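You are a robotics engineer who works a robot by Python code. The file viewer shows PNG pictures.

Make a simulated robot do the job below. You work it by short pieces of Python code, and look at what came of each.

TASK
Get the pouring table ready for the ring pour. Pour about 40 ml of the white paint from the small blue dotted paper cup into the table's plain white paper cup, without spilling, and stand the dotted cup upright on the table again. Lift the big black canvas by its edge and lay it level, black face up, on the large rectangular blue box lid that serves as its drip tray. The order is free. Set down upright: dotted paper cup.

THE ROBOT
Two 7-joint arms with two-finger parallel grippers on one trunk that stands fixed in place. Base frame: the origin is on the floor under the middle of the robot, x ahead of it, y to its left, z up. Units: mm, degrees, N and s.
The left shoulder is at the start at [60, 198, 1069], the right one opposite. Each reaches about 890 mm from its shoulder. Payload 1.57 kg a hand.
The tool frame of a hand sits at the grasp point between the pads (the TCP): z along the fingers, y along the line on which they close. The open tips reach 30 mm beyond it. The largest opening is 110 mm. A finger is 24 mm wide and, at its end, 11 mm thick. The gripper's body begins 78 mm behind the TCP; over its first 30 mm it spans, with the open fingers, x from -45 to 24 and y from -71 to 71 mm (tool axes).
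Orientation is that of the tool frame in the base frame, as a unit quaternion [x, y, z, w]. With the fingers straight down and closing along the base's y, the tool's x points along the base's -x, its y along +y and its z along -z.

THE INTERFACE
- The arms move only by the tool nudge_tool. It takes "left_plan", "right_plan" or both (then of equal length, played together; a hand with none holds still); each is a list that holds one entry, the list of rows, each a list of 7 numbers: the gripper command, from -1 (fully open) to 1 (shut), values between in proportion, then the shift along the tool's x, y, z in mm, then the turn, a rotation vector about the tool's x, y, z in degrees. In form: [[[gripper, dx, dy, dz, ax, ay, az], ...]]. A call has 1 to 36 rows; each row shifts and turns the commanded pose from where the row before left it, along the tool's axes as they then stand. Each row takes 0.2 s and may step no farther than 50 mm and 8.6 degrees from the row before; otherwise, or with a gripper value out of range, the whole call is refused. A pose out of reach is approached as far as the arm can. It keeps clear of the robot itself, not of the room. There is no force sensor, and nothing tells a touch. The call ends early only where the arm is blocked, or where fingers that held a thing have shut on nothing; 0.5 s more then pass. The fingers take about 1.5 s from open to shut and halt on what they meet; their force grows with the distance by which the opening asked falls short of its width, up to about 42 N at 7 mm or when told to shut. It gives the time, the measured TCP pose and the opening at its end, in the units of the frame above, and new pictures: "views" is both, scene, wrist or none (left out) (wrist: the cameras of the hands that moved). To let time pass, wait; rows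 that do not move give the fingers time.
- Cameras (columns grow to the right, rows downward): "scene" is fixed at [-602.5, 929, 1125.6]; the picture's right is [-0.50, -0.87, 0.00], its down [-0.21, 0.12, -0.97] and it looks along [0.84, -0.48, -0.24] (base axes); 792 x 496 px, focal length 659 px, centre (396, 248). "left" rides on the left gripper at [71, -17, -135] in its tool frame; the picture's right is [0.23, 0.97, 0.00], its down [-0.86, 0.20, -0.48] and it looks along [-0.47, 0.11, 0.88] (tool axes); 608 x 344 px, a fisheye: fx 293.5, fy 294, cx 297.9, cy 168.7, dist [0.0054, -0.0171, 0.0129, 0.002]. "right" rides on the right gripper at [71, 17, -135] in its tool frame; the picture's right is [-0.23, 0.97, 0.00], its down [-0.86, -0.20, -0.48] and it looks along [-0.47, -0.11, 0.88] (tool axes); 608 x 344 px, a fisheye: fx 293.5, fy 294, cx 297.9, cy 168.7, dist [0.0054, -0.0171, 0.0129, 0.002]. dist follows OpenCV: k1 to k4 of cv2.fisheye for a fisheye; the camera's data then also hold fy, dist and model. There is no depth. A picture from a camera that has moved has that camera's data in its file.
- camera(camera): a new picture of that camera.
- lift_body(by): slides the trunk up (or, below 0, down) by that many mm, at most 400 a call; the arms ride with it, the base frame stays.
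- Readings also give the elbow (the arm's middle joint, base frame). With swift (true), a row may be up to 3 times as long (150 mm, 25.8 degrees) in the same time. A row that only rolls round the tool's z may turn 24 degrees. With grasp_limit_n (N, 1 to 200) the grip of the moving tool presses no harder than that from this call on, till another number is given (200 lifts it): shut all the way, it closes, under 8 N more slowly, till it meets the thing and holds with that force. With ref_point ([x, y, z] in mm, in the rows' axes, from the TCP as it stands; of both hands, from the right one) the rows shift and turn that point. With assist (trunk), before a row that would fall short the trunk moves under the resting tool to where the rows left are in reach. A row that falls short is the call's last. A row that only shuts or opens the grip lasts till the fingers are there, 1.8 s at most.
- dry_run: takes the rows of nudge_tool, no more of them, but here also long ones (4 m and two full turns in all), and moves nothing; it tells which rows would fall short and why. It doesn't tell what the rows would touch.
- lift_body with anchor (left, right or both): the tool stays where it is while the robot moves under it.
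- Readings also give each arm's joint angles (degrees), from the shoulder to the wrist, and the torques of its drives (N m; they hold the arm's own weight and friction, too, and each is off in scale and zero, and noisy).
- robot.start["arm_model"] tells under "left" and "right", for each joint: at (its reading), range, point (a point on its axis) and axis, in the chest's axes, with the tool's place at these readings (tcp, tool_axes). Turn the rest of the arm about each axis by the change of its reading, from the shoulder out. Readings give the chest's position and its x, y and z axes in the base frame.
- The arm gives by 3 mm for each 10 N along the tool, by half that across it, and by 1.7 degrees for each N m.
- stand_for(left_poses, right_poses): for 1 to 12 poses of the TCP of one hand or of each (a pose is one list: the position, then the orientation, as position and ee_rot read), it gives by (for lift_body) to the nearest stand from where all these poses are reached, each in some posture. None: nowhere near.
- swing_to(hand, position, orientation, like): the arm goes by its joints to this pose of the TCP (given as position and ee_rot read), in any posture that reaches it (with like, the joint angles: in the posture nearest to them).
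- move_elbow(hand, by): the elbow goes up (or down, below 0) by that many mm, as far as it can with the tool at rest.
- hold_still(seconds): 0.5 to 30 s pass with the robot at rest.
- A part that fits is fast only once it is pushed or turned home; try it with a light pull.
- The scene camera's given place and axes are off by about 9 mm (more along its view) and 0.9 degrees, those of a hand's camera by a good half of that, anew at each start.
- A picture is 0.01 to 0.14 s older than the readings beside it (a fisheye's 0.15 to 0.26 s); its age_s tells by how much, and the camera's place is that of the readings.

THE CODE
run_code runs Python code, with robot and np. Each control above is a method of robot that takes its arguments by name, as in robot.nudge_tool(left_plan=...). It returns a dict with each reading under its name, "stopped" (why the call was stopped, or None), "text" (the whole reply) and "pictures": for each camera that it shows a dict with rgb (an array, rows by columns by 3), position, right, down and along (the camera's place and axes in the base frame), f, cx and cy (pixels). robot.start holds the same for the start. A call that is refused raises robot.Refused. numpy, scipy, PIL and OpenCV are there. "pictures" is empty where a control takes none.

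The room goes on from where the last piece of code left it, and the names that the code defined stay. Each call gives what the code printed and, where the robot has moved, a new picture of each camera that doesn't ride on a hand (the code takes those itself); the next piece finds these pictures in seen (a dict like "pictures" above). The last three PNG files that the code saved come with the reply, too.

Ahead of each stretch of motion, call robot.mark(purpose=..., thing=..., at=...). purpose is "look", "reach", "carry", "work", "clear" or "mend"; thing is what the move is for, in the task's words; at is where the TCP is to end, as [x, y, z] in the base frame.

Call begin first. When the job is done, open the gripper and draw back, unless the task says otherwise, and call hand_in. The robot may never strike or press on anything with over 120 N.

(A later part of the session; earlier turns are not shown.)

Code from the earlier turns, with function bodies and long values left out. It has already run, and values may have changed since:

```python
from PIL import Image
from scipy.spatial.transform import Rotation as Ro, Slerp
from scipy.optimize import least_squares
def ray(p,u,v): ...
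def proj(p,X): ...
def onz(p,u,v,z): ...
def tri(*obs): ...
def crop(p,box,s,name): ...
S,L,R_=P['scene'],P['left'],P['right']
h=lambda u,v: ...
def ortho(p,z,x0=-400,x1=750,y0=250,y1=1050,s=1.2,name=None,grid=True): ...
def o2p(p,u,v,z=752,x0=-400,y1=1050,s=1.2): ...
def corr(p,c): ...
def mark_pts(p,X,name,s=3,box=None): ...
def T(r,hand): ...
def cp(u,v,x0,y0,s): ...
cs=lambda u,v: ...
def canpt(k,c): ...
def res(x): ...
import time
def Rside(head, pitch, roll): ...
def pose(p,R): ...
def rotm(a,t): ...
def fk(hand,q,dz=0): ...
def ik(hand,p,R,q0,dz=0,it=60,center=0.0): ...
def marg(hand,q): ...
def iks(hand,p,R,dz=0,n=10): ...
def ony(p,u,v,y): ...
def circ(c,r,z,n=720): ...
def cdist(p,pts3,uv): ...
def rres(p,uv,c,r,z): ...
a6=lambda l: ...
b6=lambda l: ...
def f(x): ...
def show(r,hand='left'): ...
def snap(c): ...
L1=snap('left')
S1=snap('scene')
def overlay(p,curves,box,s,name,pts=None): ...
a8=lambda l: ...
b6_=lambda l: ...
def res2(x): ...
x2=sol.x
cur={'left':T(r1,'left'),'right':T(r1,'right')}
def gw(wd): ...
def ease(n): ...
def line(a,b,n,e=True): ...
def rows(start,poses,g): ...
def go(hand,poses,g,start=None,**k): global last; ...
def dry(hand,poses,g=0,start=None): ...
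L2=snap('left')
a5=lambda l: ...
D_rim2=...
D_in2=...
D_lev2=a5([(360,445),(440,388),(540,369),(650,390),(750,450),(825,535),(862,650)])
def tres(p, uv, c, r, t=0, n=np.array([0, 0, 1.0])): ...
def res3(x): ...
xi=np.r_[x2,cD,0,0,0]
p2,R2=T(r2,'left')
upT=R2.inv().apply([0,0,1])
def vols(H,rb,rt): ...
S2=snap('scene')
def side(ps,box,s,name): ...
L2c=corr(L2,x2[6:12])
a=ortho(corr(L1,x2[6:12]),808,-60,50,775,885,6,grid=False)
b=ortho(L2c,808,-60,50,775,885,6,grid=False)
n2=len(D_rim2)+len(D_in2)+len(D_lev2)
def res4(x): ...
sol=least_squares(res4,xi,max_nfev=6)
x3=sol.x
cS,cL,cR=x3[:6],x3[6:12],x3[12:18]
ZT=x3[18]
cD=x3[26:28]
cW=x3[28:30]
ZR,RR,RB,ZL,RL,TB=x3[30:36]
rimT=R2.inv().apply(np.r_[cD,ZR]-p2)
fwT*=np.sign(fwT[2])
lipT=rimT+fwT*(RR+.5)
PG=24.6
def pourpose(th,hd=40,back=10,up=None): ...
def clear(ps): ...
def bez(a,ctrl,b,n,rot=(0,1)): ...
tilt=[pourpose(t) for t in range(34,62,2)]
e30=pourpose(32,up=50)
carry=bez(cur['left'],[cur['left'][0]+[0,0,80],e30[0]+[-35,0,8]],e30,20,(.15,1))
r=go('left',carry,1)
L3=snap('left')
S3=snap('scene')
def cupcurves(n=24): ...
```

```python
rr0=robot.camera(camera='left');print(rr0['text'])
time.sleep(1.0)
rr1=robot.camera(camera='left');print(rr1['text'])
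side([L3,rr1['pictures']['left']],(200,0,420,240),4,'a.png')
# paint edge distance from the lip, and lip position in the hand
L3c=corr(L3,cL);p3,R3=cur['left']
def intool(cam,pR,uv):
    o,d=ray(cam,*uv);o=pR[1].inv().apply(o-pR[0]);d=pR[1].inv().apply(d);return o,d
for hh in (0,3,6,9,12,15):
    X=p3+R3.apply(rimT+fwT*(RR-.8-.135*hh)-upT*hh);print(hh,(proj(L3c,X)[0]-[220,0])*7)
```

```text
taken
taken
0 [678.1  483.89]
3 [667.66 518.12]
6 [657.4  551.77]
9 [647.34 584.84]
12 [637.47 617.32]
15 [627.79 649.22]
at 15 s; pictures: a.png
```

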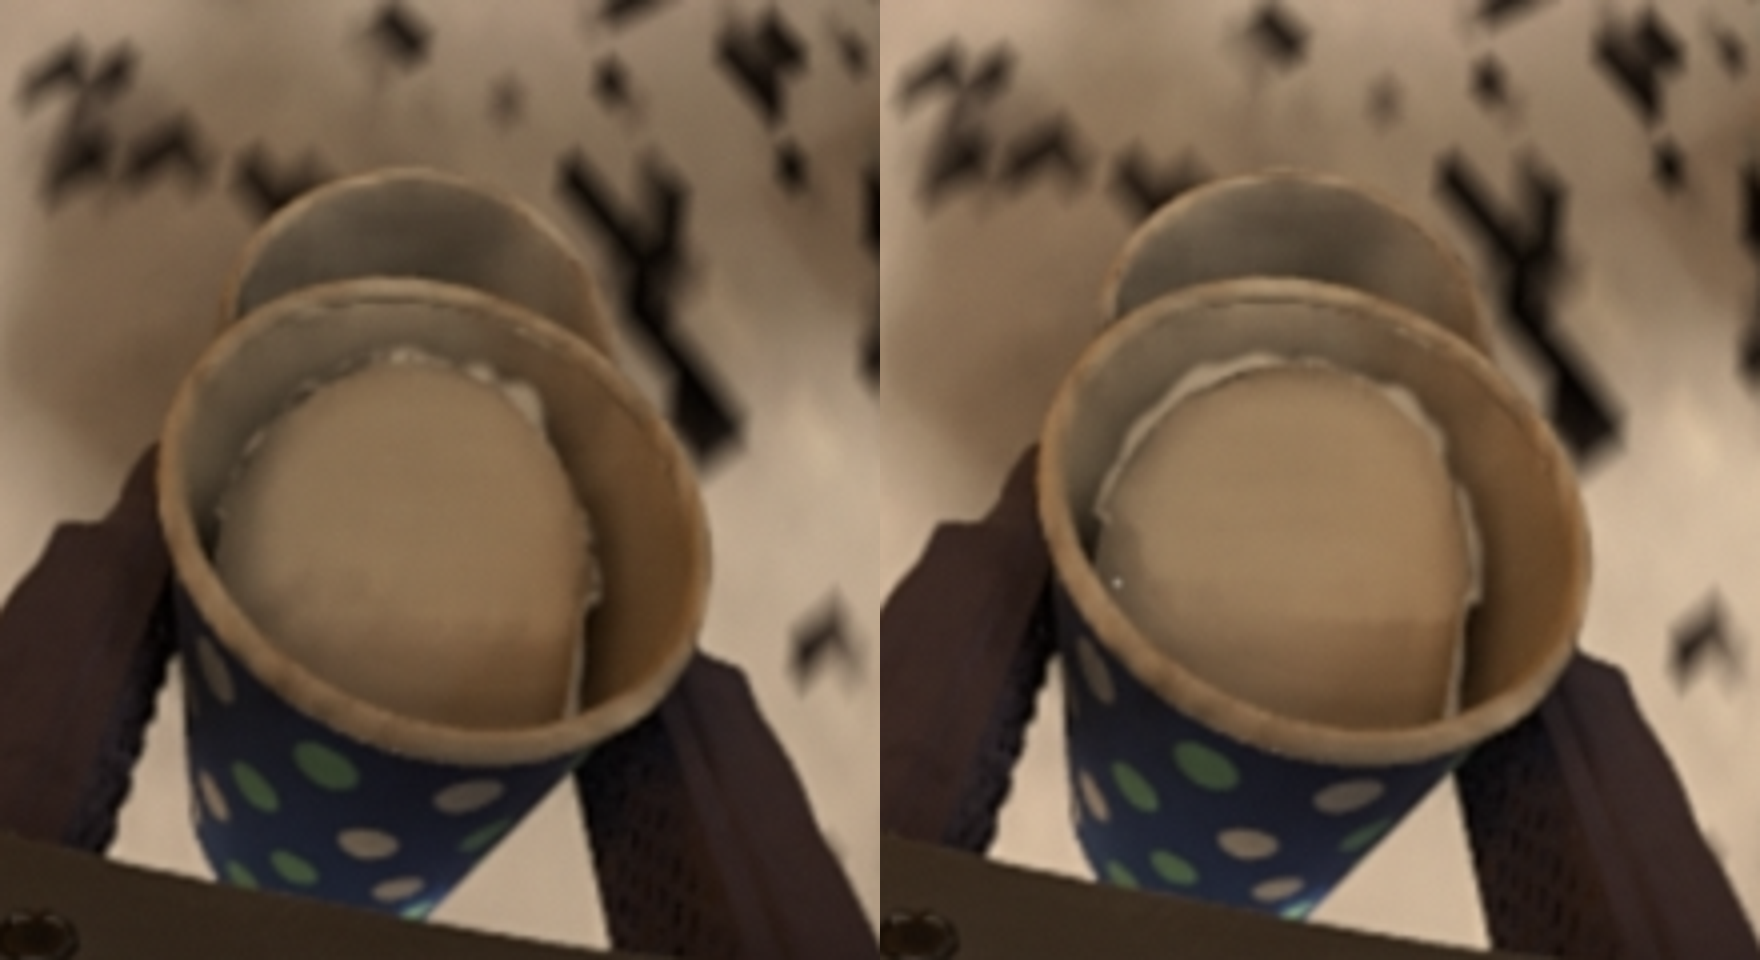

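```python
cW=cW+np.array([-1.5,0])
def tiltpath(a,b,n):
    out=[];off=cur['left'][0]-pourpose(a)[0]
    for s in ease(n):
        p,R=pourpose(a+(b-a)*s);out.append((p+off*(1-s),R))
    return out
ps=tiltpath(32,50,16)
robot.mark(purpose='work',thing='white paint from the dotted paper cup into the plain white paper cup',at=pourpose(56)[0].tolist())
r=go('left',ps,1,views='both');L4=r['pictures']['left'];S4=r['pictures']['scene']
time.sleep(1.5)
L4b=snap('left');S4b=snap('scene')
side([L4,L4b],(220,0,400,210),5,'a.png');side([S4,S4b],(130,280,270,430),6,'b.png')
```

```text
None t 18.2 [ 74.9 759.9 845.3] w 55.1 [  71.7   26.2  -30.    85.7 -141.9  -47.5  -78.1] tq [-0.54, -16.98, -1.44, -6.54, 0.14, 0.07, -0.04]
 head 39.7 pitch 75.0 x [0.738, 0.623, 0.259] y [0.644, -0.765, 0.002]
 err [ 0.2 -2.5  0. ] [-0.32  0.23  0.11]
at 20 s; pictures: scene, a.png, b.png
```

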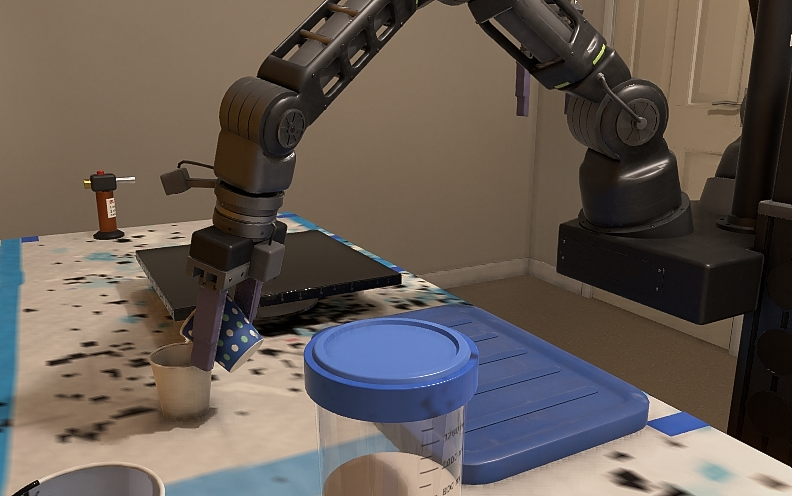

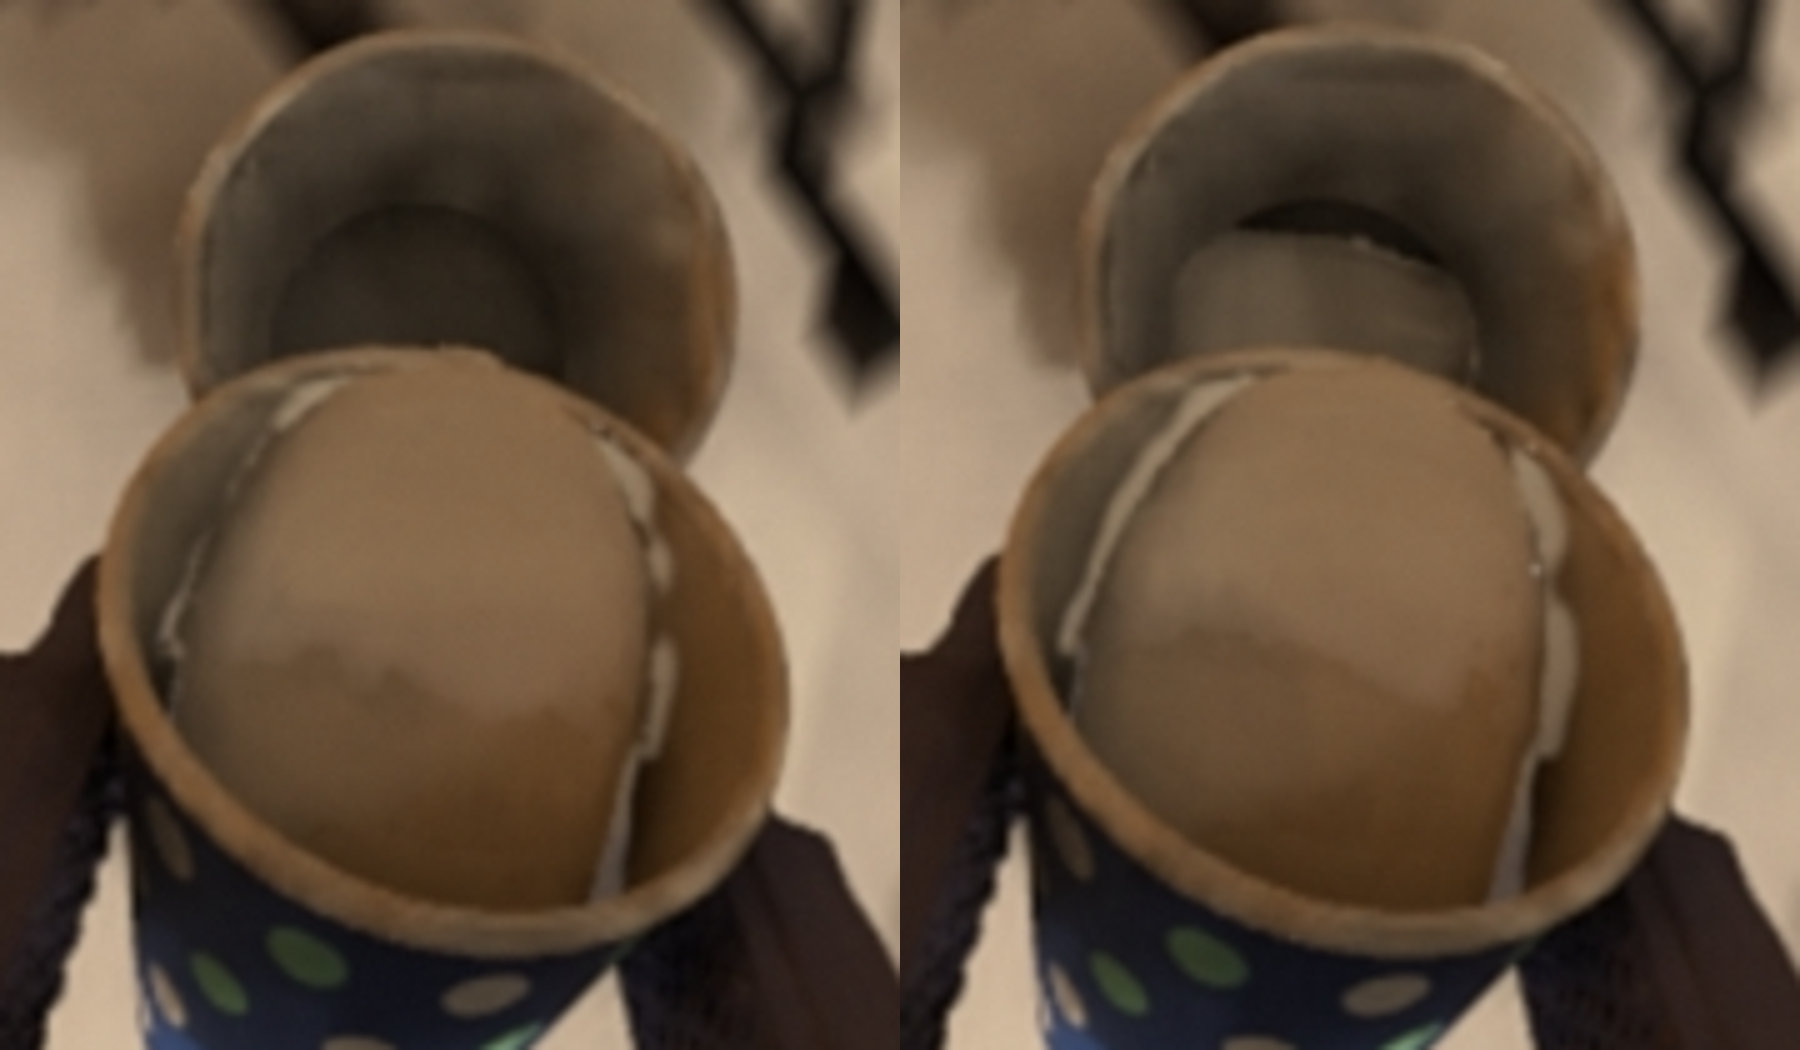

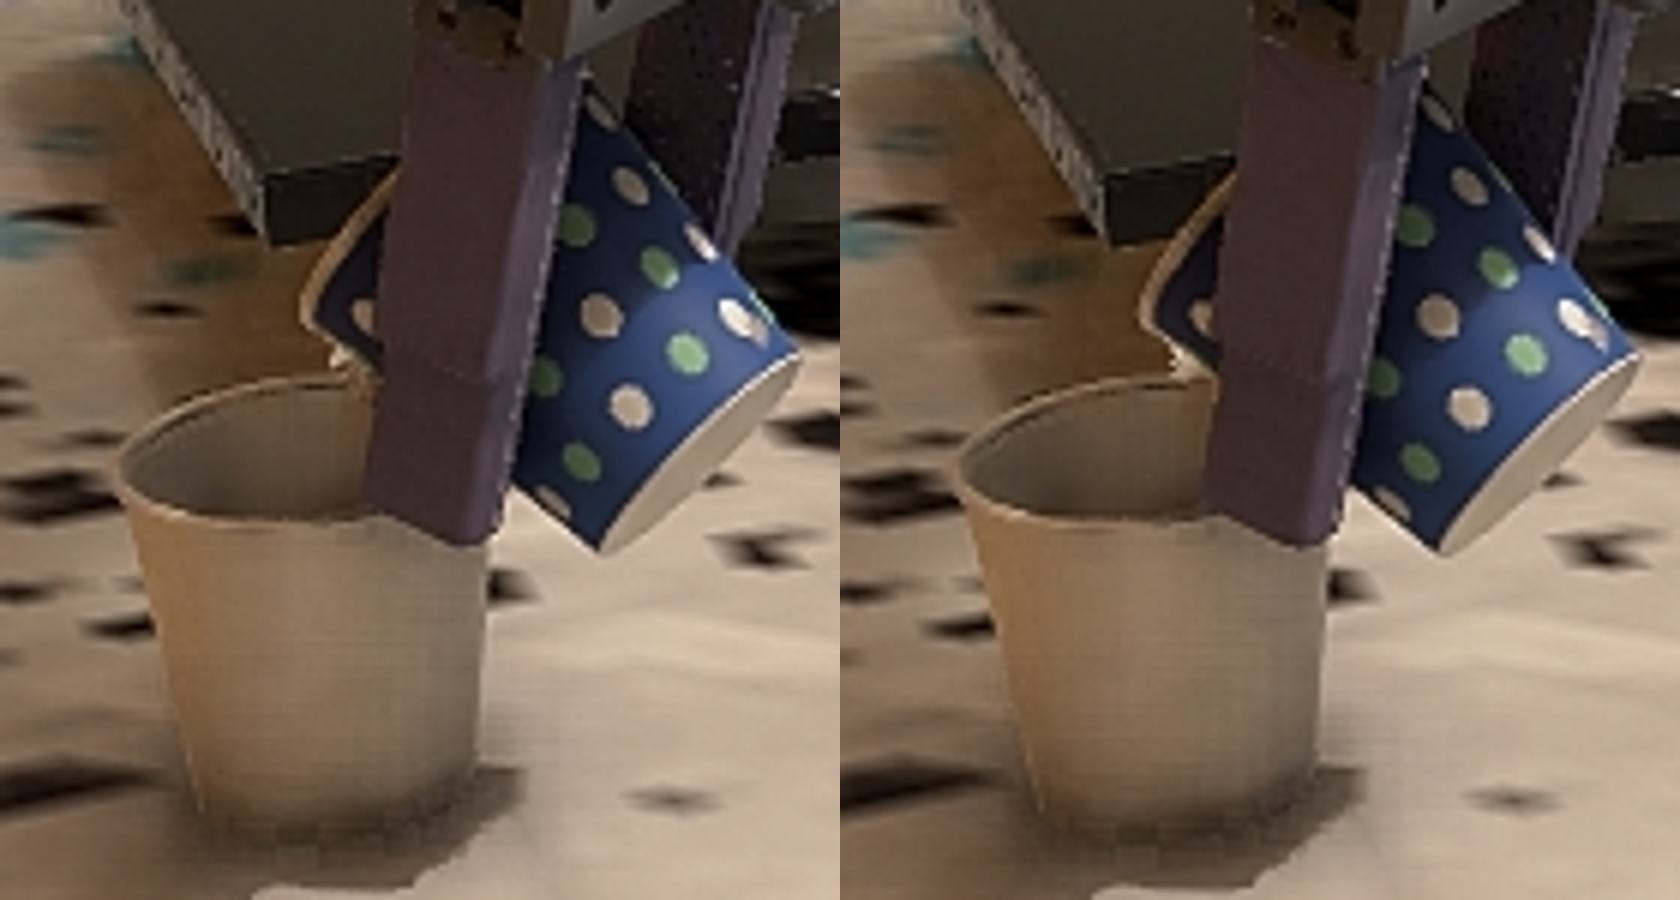

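```python
L5=snap('left');S5=snap('scene')
c5=lambda l:[cp(u,v,220,0,5) for u,v in l]
Wb=c5([(272,335),(300,260),(350,218),(415,203),(480,218),(535,265),(563,335)]);Wr=c5([(178,300),(215,155),(310,62),(440,28),(580,70),(690,170),(738,310),(715,425)])
L4c=corr(L4,cL)
s=least_squares(lambda x:np.r_[rres(L4c,Wr,x[:2],x[2],ZR),rres(L4c,Wb,x[:2],x[3],x[4])],[*cW,36,24,744]);print(s.x,s.fun.round(1),L4c['position'])
def enh(p,box,s,lo=20,hi=140):
    im=np.array(Image.fromarray(p['rgb']).crop(box).resize(((box[2]-box[0])*s,(box[3]-box[1])*s),Image.BICUBIC)).astype(float)
    return np.clip((im-lo)/(hi-lo)*255,0,255).astype(np.uint8)
Image.fromarray(np.hstack([enh(p,(245,0,380,110),6) for p in (L4b,L5)])).save('a.png')
side([S4b,S5],(130,280,270,430),6,'b.png')
```

```text
[117.65 798.11  35.51  24.78 743.53] [-0.8  0.1  0.7  0.5 -0.9 -0.6  0.4  0.6 -0.1  0.1  0.2  0.2  0.  -0.3
 -0.1] [ 88.77 791.49 992.84]
at 23 s; pictures: a.png, b.png
```

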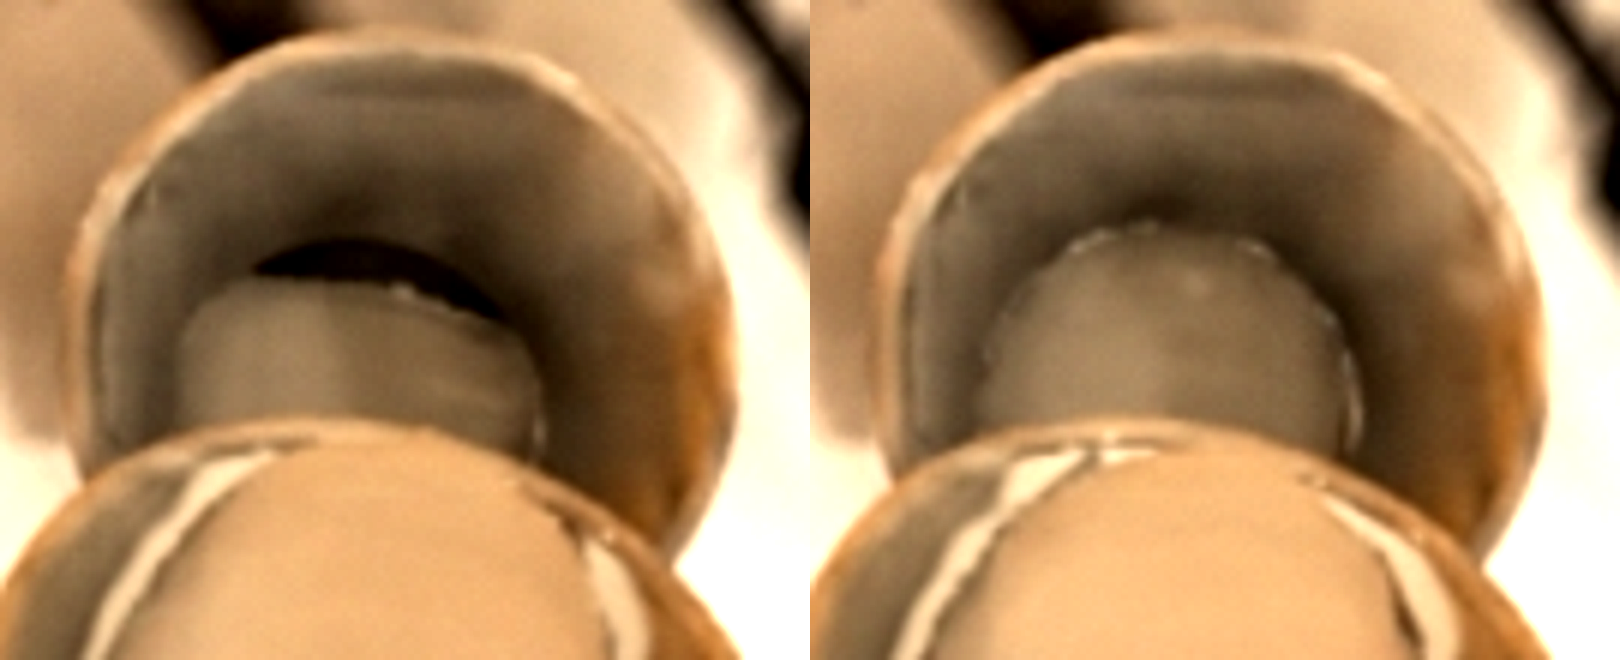

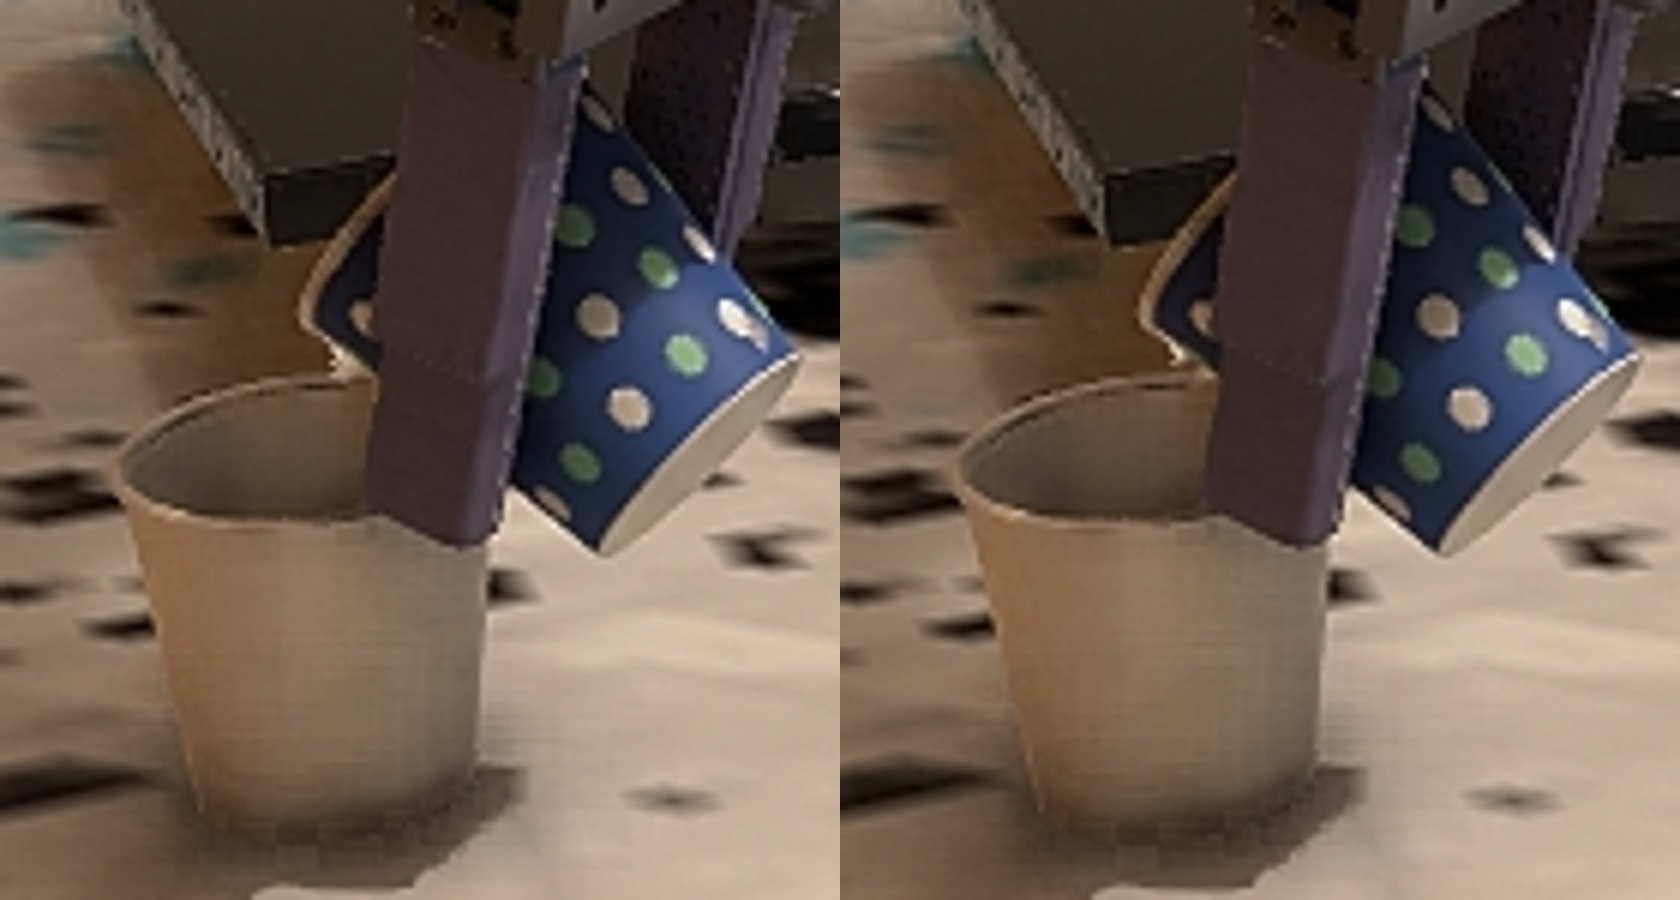

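```python
cW4=s.x[:2].copy();ZB=743.5
def rwall(z): return 24.7+(z-ZB)*0.14
def volW(z): a,b=24.7,rwall(z);return np.pi*(z-ZB)*(a*a+a*b+b*b)/3000
def level(p,uv,c):
    pc=corr(p,cL);s=least_squares(lambda x:rres(pc,uv,c,rwall(x[0]),x[0]),[755.])
    s2=least_squares(lambda x:rres(pc,uv,x[1:],rwall(x[0]),x[0]),[755.,*c])
    print('level',s.x-ZB,'ml',volW(s.x[0]).round(1),s.fun.round(1),'free centre',s2.x,volW(s2.x[0]).round(1))
level(L5,[cp(u-810,v,245,0,6) for u,v in [(978,410),(1000,320),(1065,255),(1160,228),(1260,255),(1330,325),(1352,410)]],cW4)
e=pourpose(56.5,back=8)
ps=line(cur['left'],e,7)
r=go('left',ps+[ps[-1]]*12,1,views='both');L6=r['pictures']['left'];S6=r['pictures']['scene']
time.sleep(2)
L6b=snap('left')
Image.fromarray(np.hstack([enh(p,(245,0,380,110),6) for p in (L6,L6b)])).save('a.png')
side([S5,S6],(130,280,270,430),6,'b.png')
```

```text
level [7.45] ml 14.9 [-0.2  0.2  0.1  0.1 -0.   0.  -0.2] free centre [750.38 117.84 798.36] 13.7
None t 29.6 [ 77.7 766.6 848.1] w 55.1 [  68.    29.4  -33.5   79.4 -148.4  -52.6  -69.9] tq [-0.43, -17.6, -1.92, -6.56, 0.11, 0.2, -0.09]
 head 41.5 pitch 80.9 x [0.754, 0.638, 0.158] y [0.646, -0.763, -0.004]
 err [0.6 2.1 0.5] [ 0.29 -0.03  0.27]
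at 32 s; pictures: scene, a.png, b.png
```

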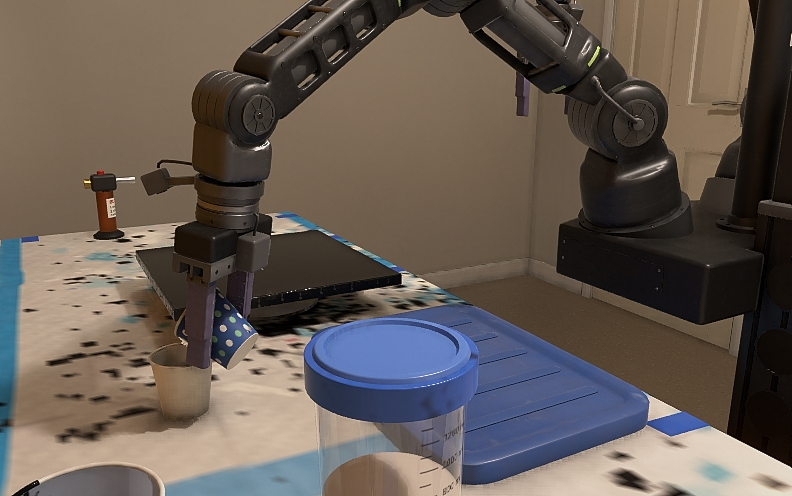

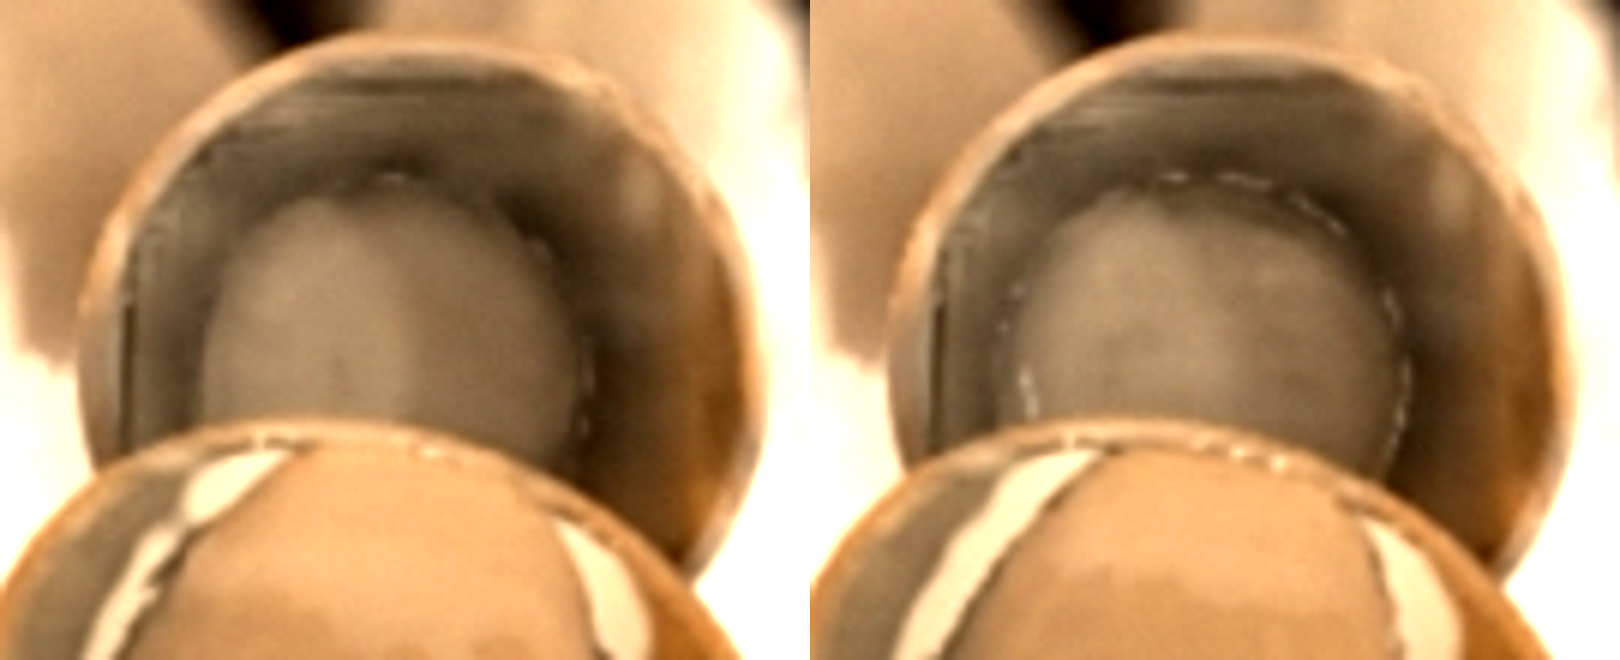

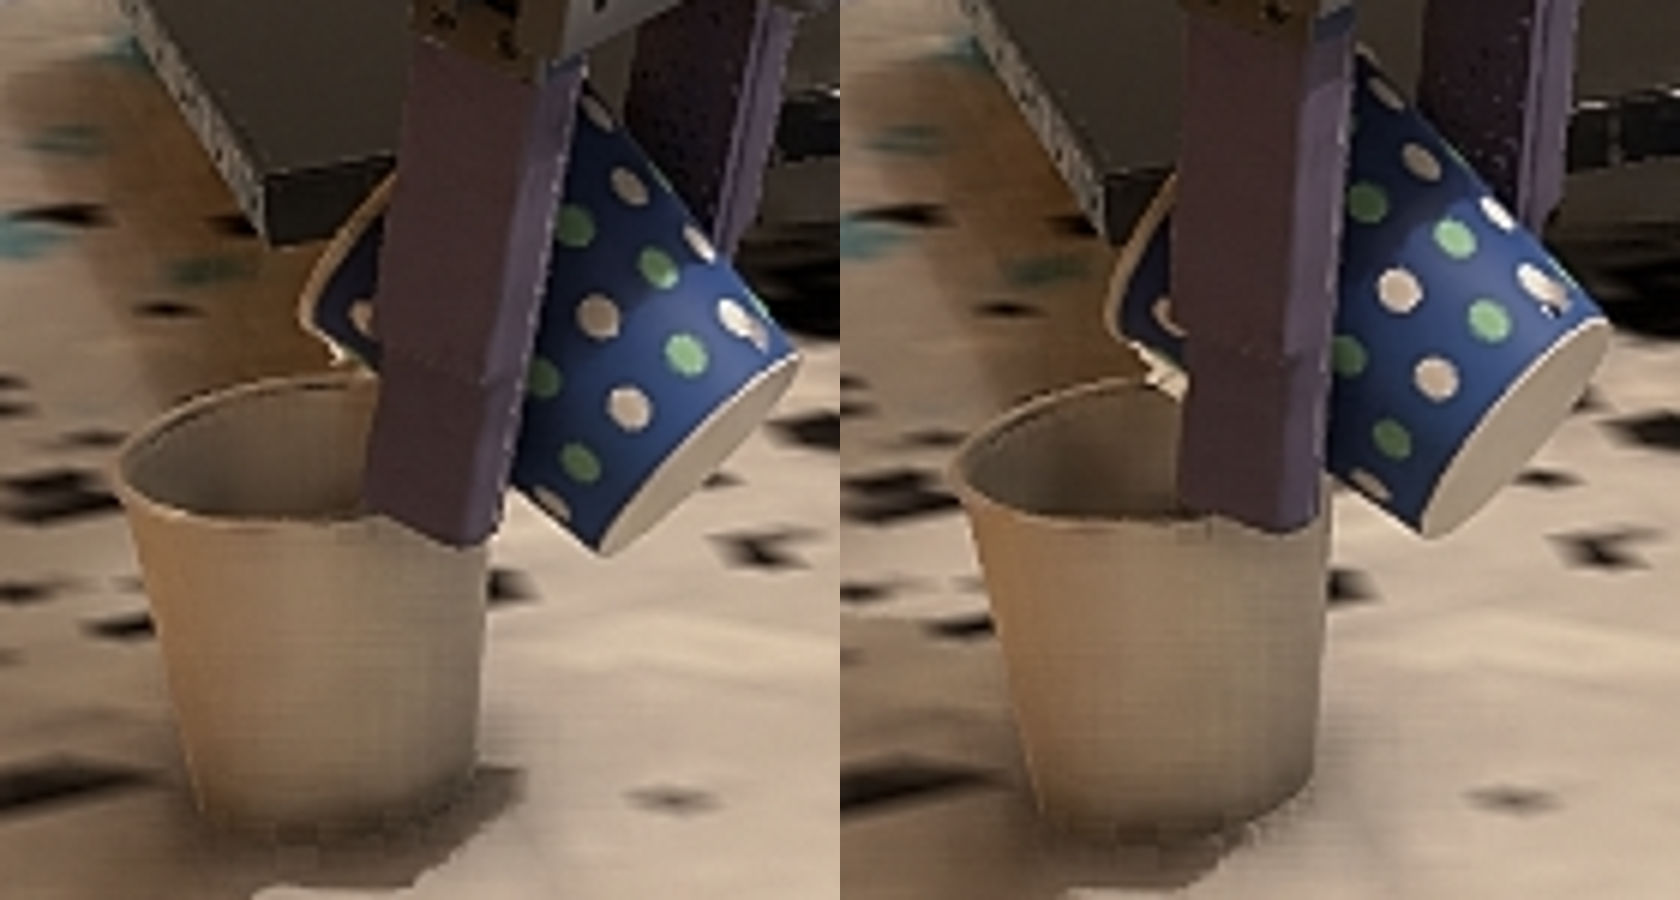

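```python
L7=snap('left')
c6=lambda l:[cp(u,v,245,0,6) for u,v in l]
Wr6=c6([(78,370),(110,220),(200,105),(320,42),(420,32),(560,65),(680,155),(750,290),(768,400),(740,520)])
s=least_squares(lambda x:rres(corr(L6,cL),Wr6,x[:2],x[2],ZR),[*cW,36]);print(s.x,s.fun.round(1),corr(L6,cL)['position']);cW6=s.x[:2]
level(L6b,c6([(u-810,v) for u,v in [(1003,400),(1006,326),(1018,288),(1075,215),(1175,178),(1250,181),(1335,228),(1390,305),(1405,380),(1398,440)]]),cW6)
q=dict(corr(L7,cL));q['rgb']=np.clip((L7['rgb'].astype(float)-20)/120*255,0,255).astype(np.uint8)
overlay(q,[circ(cW6,rwall(z),z,16) for z in (ZB,ZB+18.8)],(245,0,380,110),9,'a.png')
crop(L7,(0,0,608,344),2,'b.png')
```

```text
[118.08 797.62  35.41] [-0.5 -0.   0.3  0.5  0.1 -0.2 -0.3 -0.6  0.2  0.5] [102.73 805.88 988.95]
level [14.16] ml 29.4 [-1.4 -1.  -0.7  0.  -0.1  0.3  0.2  0.3  0.3  0.6] free centre [756.4  119.   797.48] 26.6
at 35 s; pictures: a.png, b.png
```

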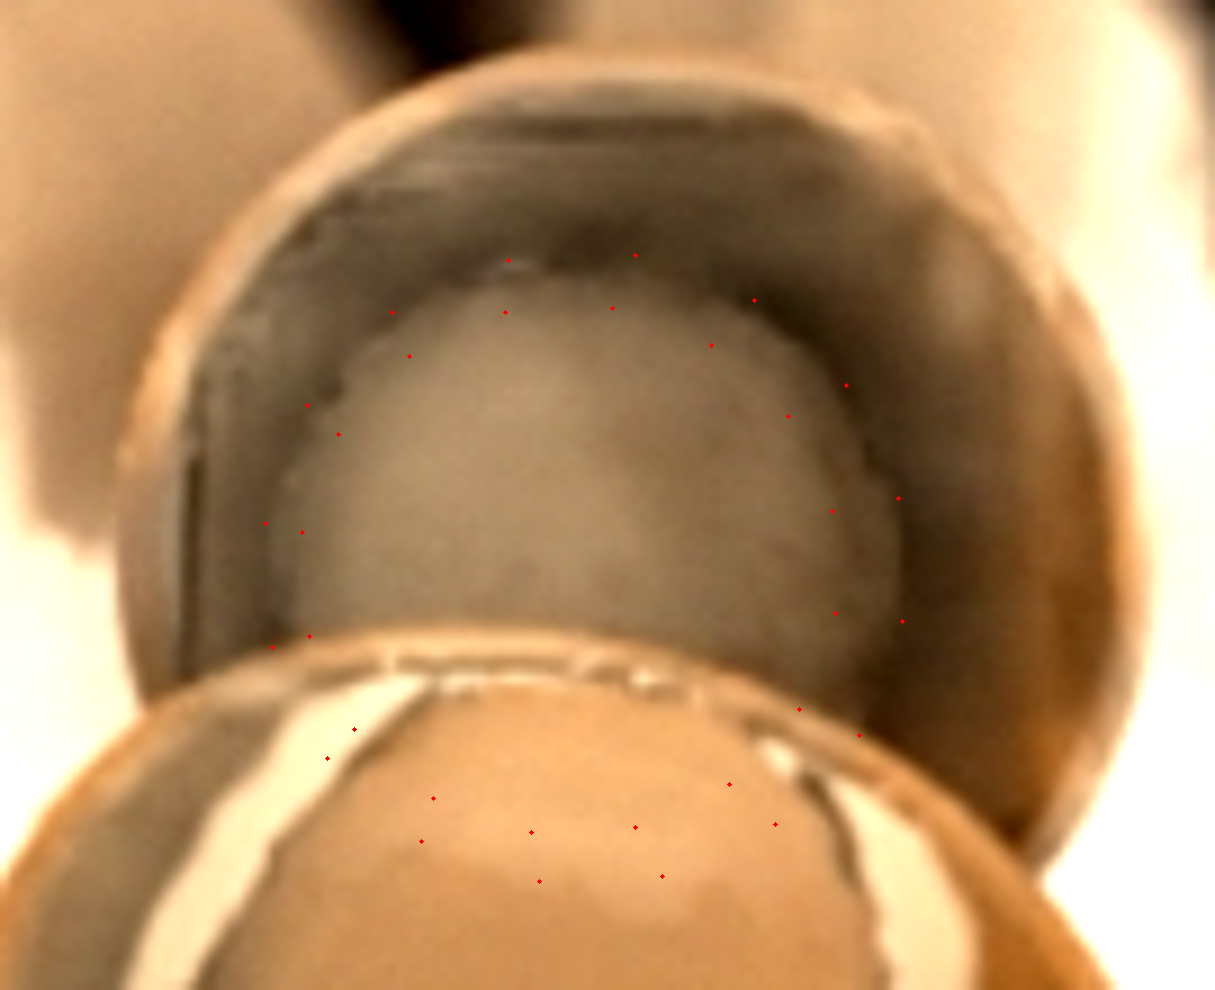

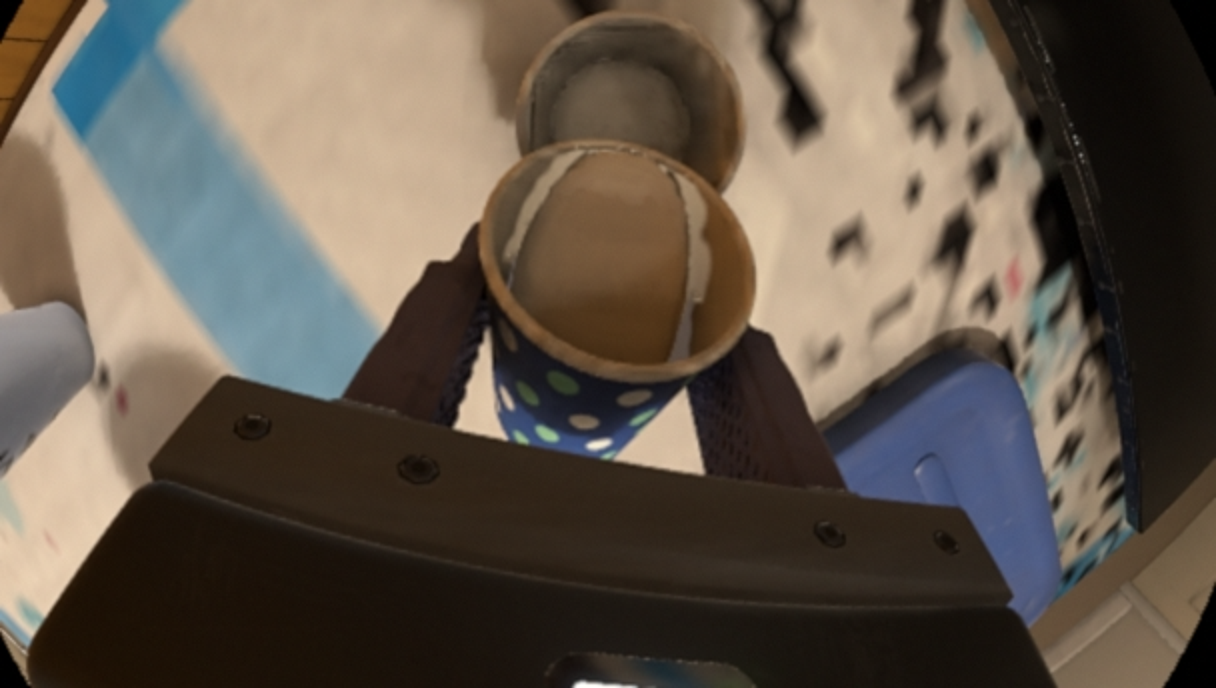

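```python
level(L7,[cp(u,v,245,0,9) for u,v in [(272,540),(325,405),(385,335),(515,270),(640,272),(750,310),(840,405),(898,540)]],cW6)
p,R=cur['left'];lip=p+R.apply(lipT);Rn=R*Ro.from_euler('y',-2.3,degrees=True)
print(np.degrees(-np.arcsin(Rn.as_matrix()[2,2])))
assert Rn.as_matrix()[2,2]<R.as_matrix()[2,2]
ps=line(cur['left'],(lip-Rn.apply(lipT),Rn),3)
r=go('left',ps+[ps[-1]]*12,1,views='both');L8=r['pictures']['left'];S8=r['pictures']['scene']
time.sleep(2)
L8b=snap('left')
Image.fromarray(np.hstack([enh(p,(245,0,380,110),6) for p in (L8,L8b)])).save('a.png')
```

```text
level [14.82] ml 30.9 [-0.  -0.5 -0.3 -0.  -0.3  0.2 -0.2  0.7] free centre [759.32 118.   797.07] 33.1
83.18222154608935
None t 40.4 [ 78.5 767.5 851.4] w 55.1 [  64.9   31.1  -37.7   77.5 -148.5  -55.   -68.6] tq [-0.68, -17.34, -2.07, -6.33, 0.1, 0.18, -0.1]
 head 43.3 pitch 83.0 x [0.758, 0.641, 0.121] y [0.646, -0.763, -0.007]
 err [0.4 0.5 1.4] [ 0.24 -0.01 -0.03]
at 43 s; pictures: scene, a.png
```

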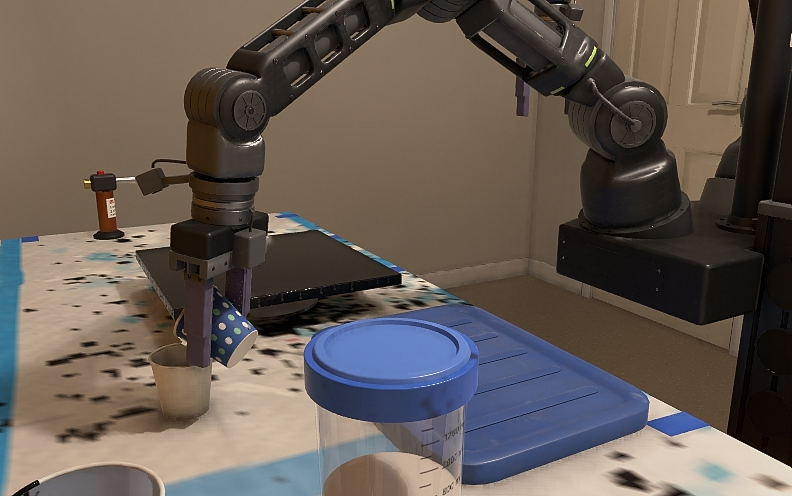

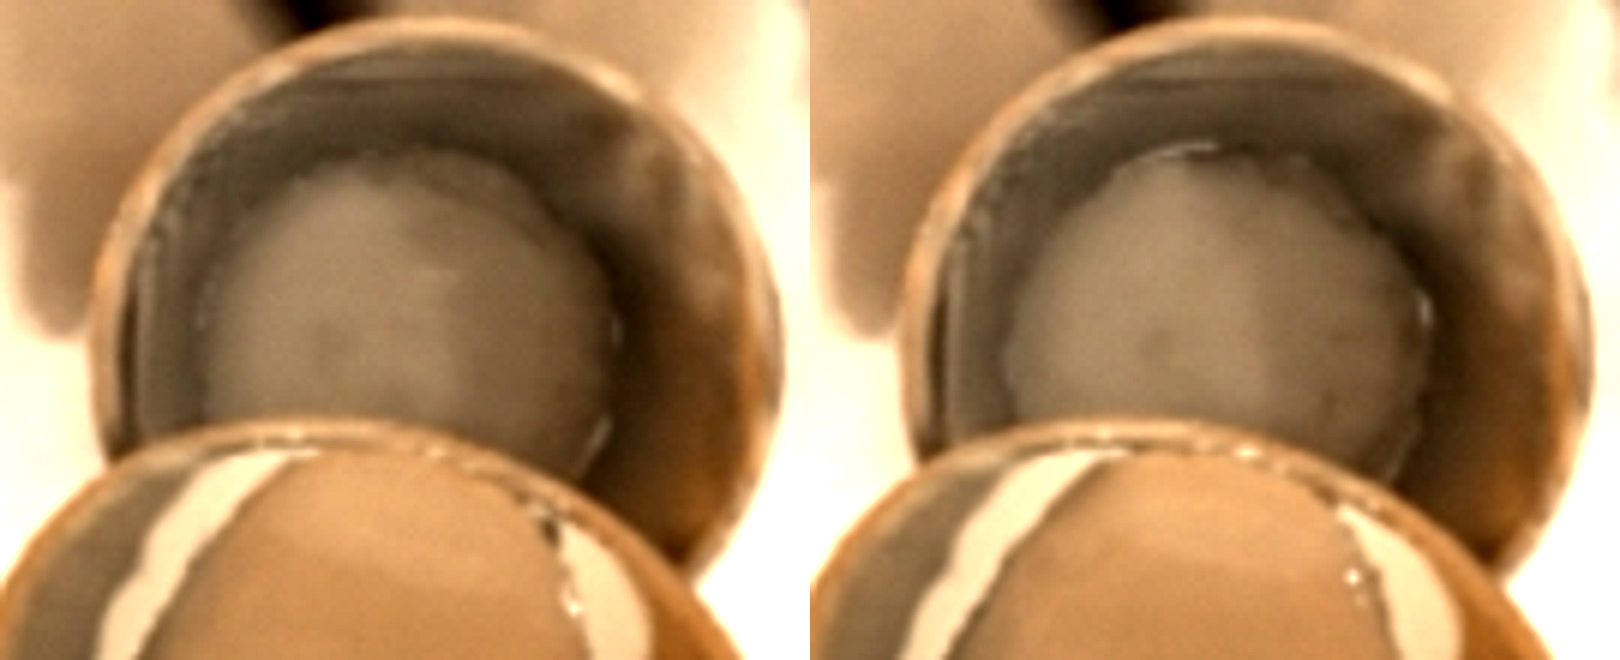

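```python
L9=snap('left')
Wr8=c6([(88,360),(118,215),(200,105),(320,32),(440,17),(570,48),(690,135),(765,260),(786,370),(755,510)])
s=least_squares(lambda x:rres(corr(L8,cL),Wr8,x[:2],x[2],ZR),[*cW,36]);print(s.x,s.fun.round(1));cW8=s.x[:2]
level(L8b,c6([(u-810,v) for u,v in [(1003,370),(1025,270),(1065,210),(1130,162),(1200,148),(1300,162),(1385,230),(1425,310),(1422,385),(1400,465)]]),cW8)
q=dict(corr(L9,cL));q['rgb']=np.clip((L9['rgb'].astype(float)-20)/120*255,0,255).astype(np.uint8)
overlay(q,[circ(cW8,rwall(z),z,16) for z in (ZB,ZB+18.8)],(245,0,380,110),9,'a.png')
side([L2,L9],(200,0,420,240),4,'b.png')
```

```text
[117.3  798.06  35.96] [-0.3 -0.   0.1  0.5  0.2 -0.2 -0.4 -0.3  0.2  0.3]
level [18.43] ml 39.1 [-0.  -0.4 -0.2  0.3  0.   0.4  0.1  0.2 -0.6  0.2] free centre [761.43 117.57 798.19] 38.0
at 46 s; pictures: a.png, b.png
```

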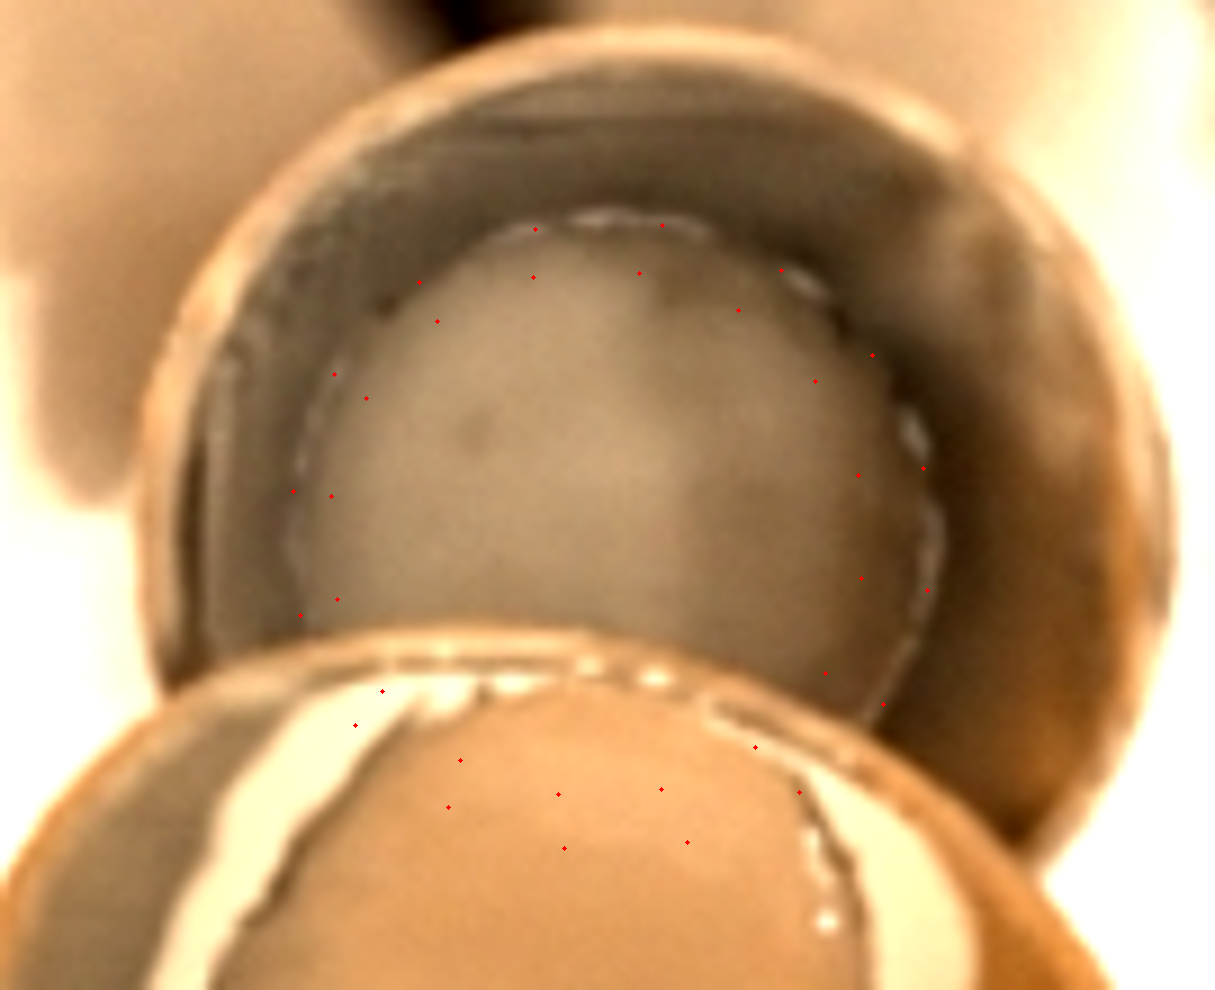

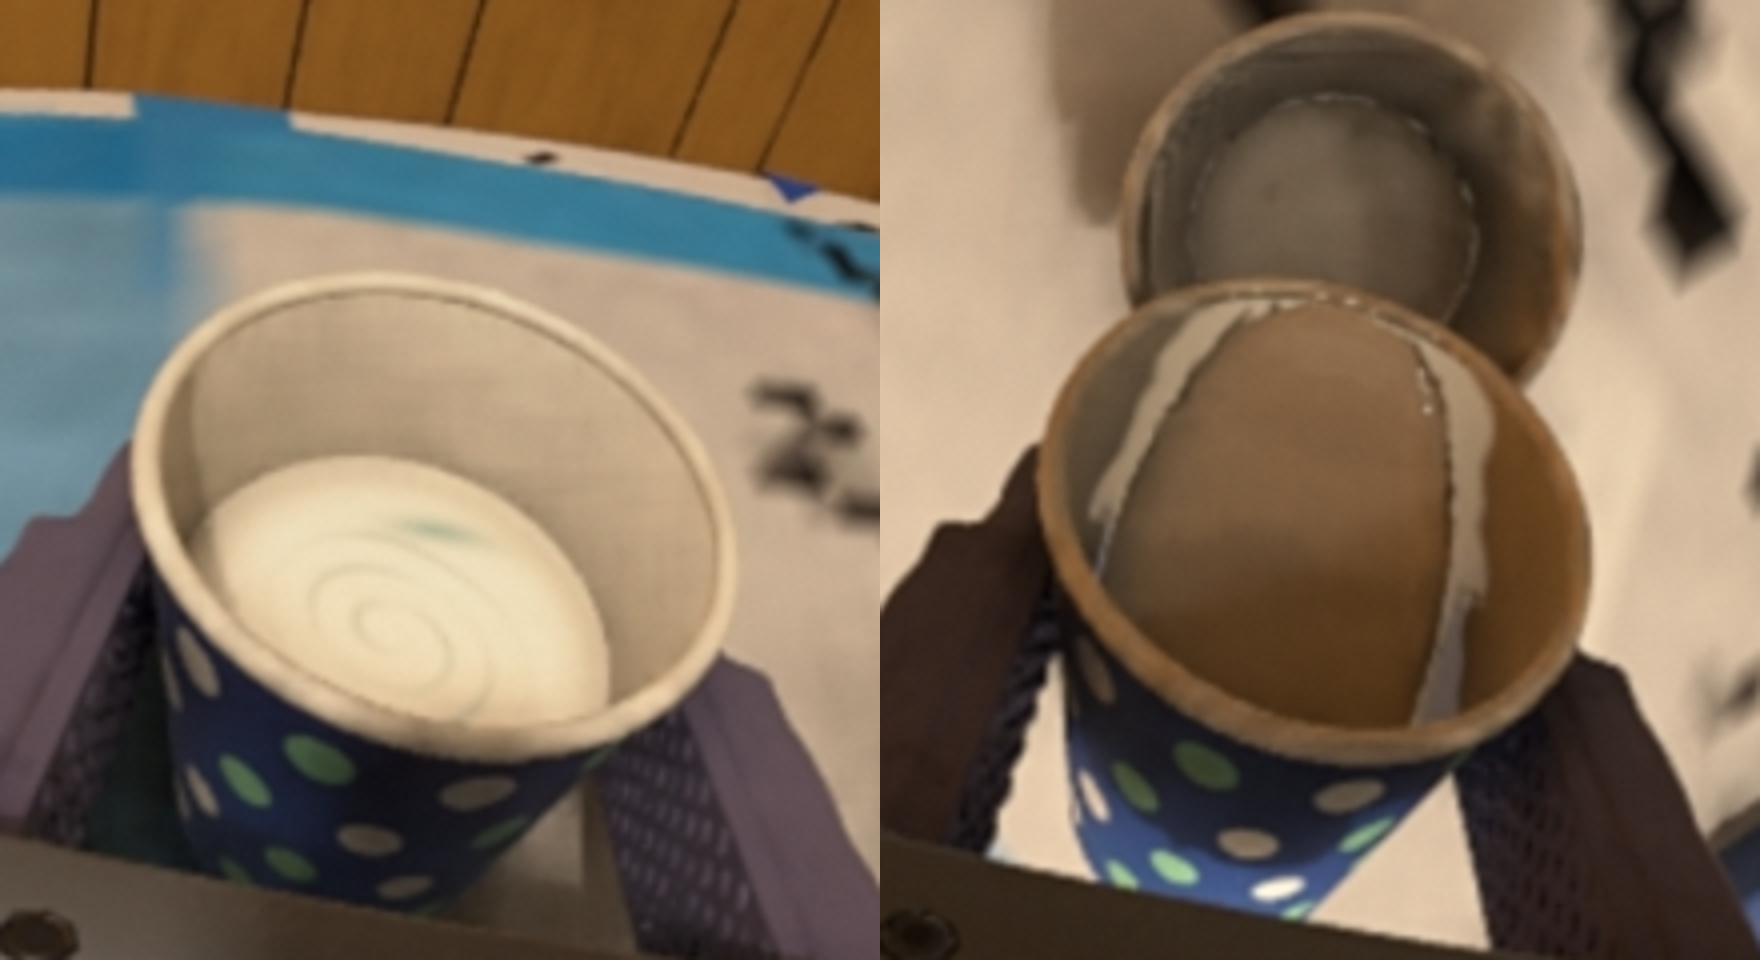

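```python
ps=tiltpath(58.4,32,11);print(clear(ps))
r=go('left',ps+[ps[-1]]*2,1,views='both');L10=r['pictures']['left'];S10=r['pictures']['scene']
crop(L10,(150,0,470,240),4,'a.png');crop(S10,(130,260,290,430),6,'b.png')
```

```text
[12, 11, 10, 9, 9, 8, 8, 8, 9, 9, 9]
None t 50.8 [ 74.7 762.2 847.7] w 55.1 [  83.    23.4  -22.5   95.8 -113.2  -44.8 -109. ] tq [-0.08, -16.72, -0.89, -5.99, 0.44, -0.19, -0.04]
 head 40.0 pitch 57.0 x [0.641, 0.541, 0.545] y [0.644, -0.765, 0.001]
 err [ 0.2 -0.   0.4] [-0.3   0.28  0.1 ]
at 51 s; pictures: scene, a.png, b.png
```

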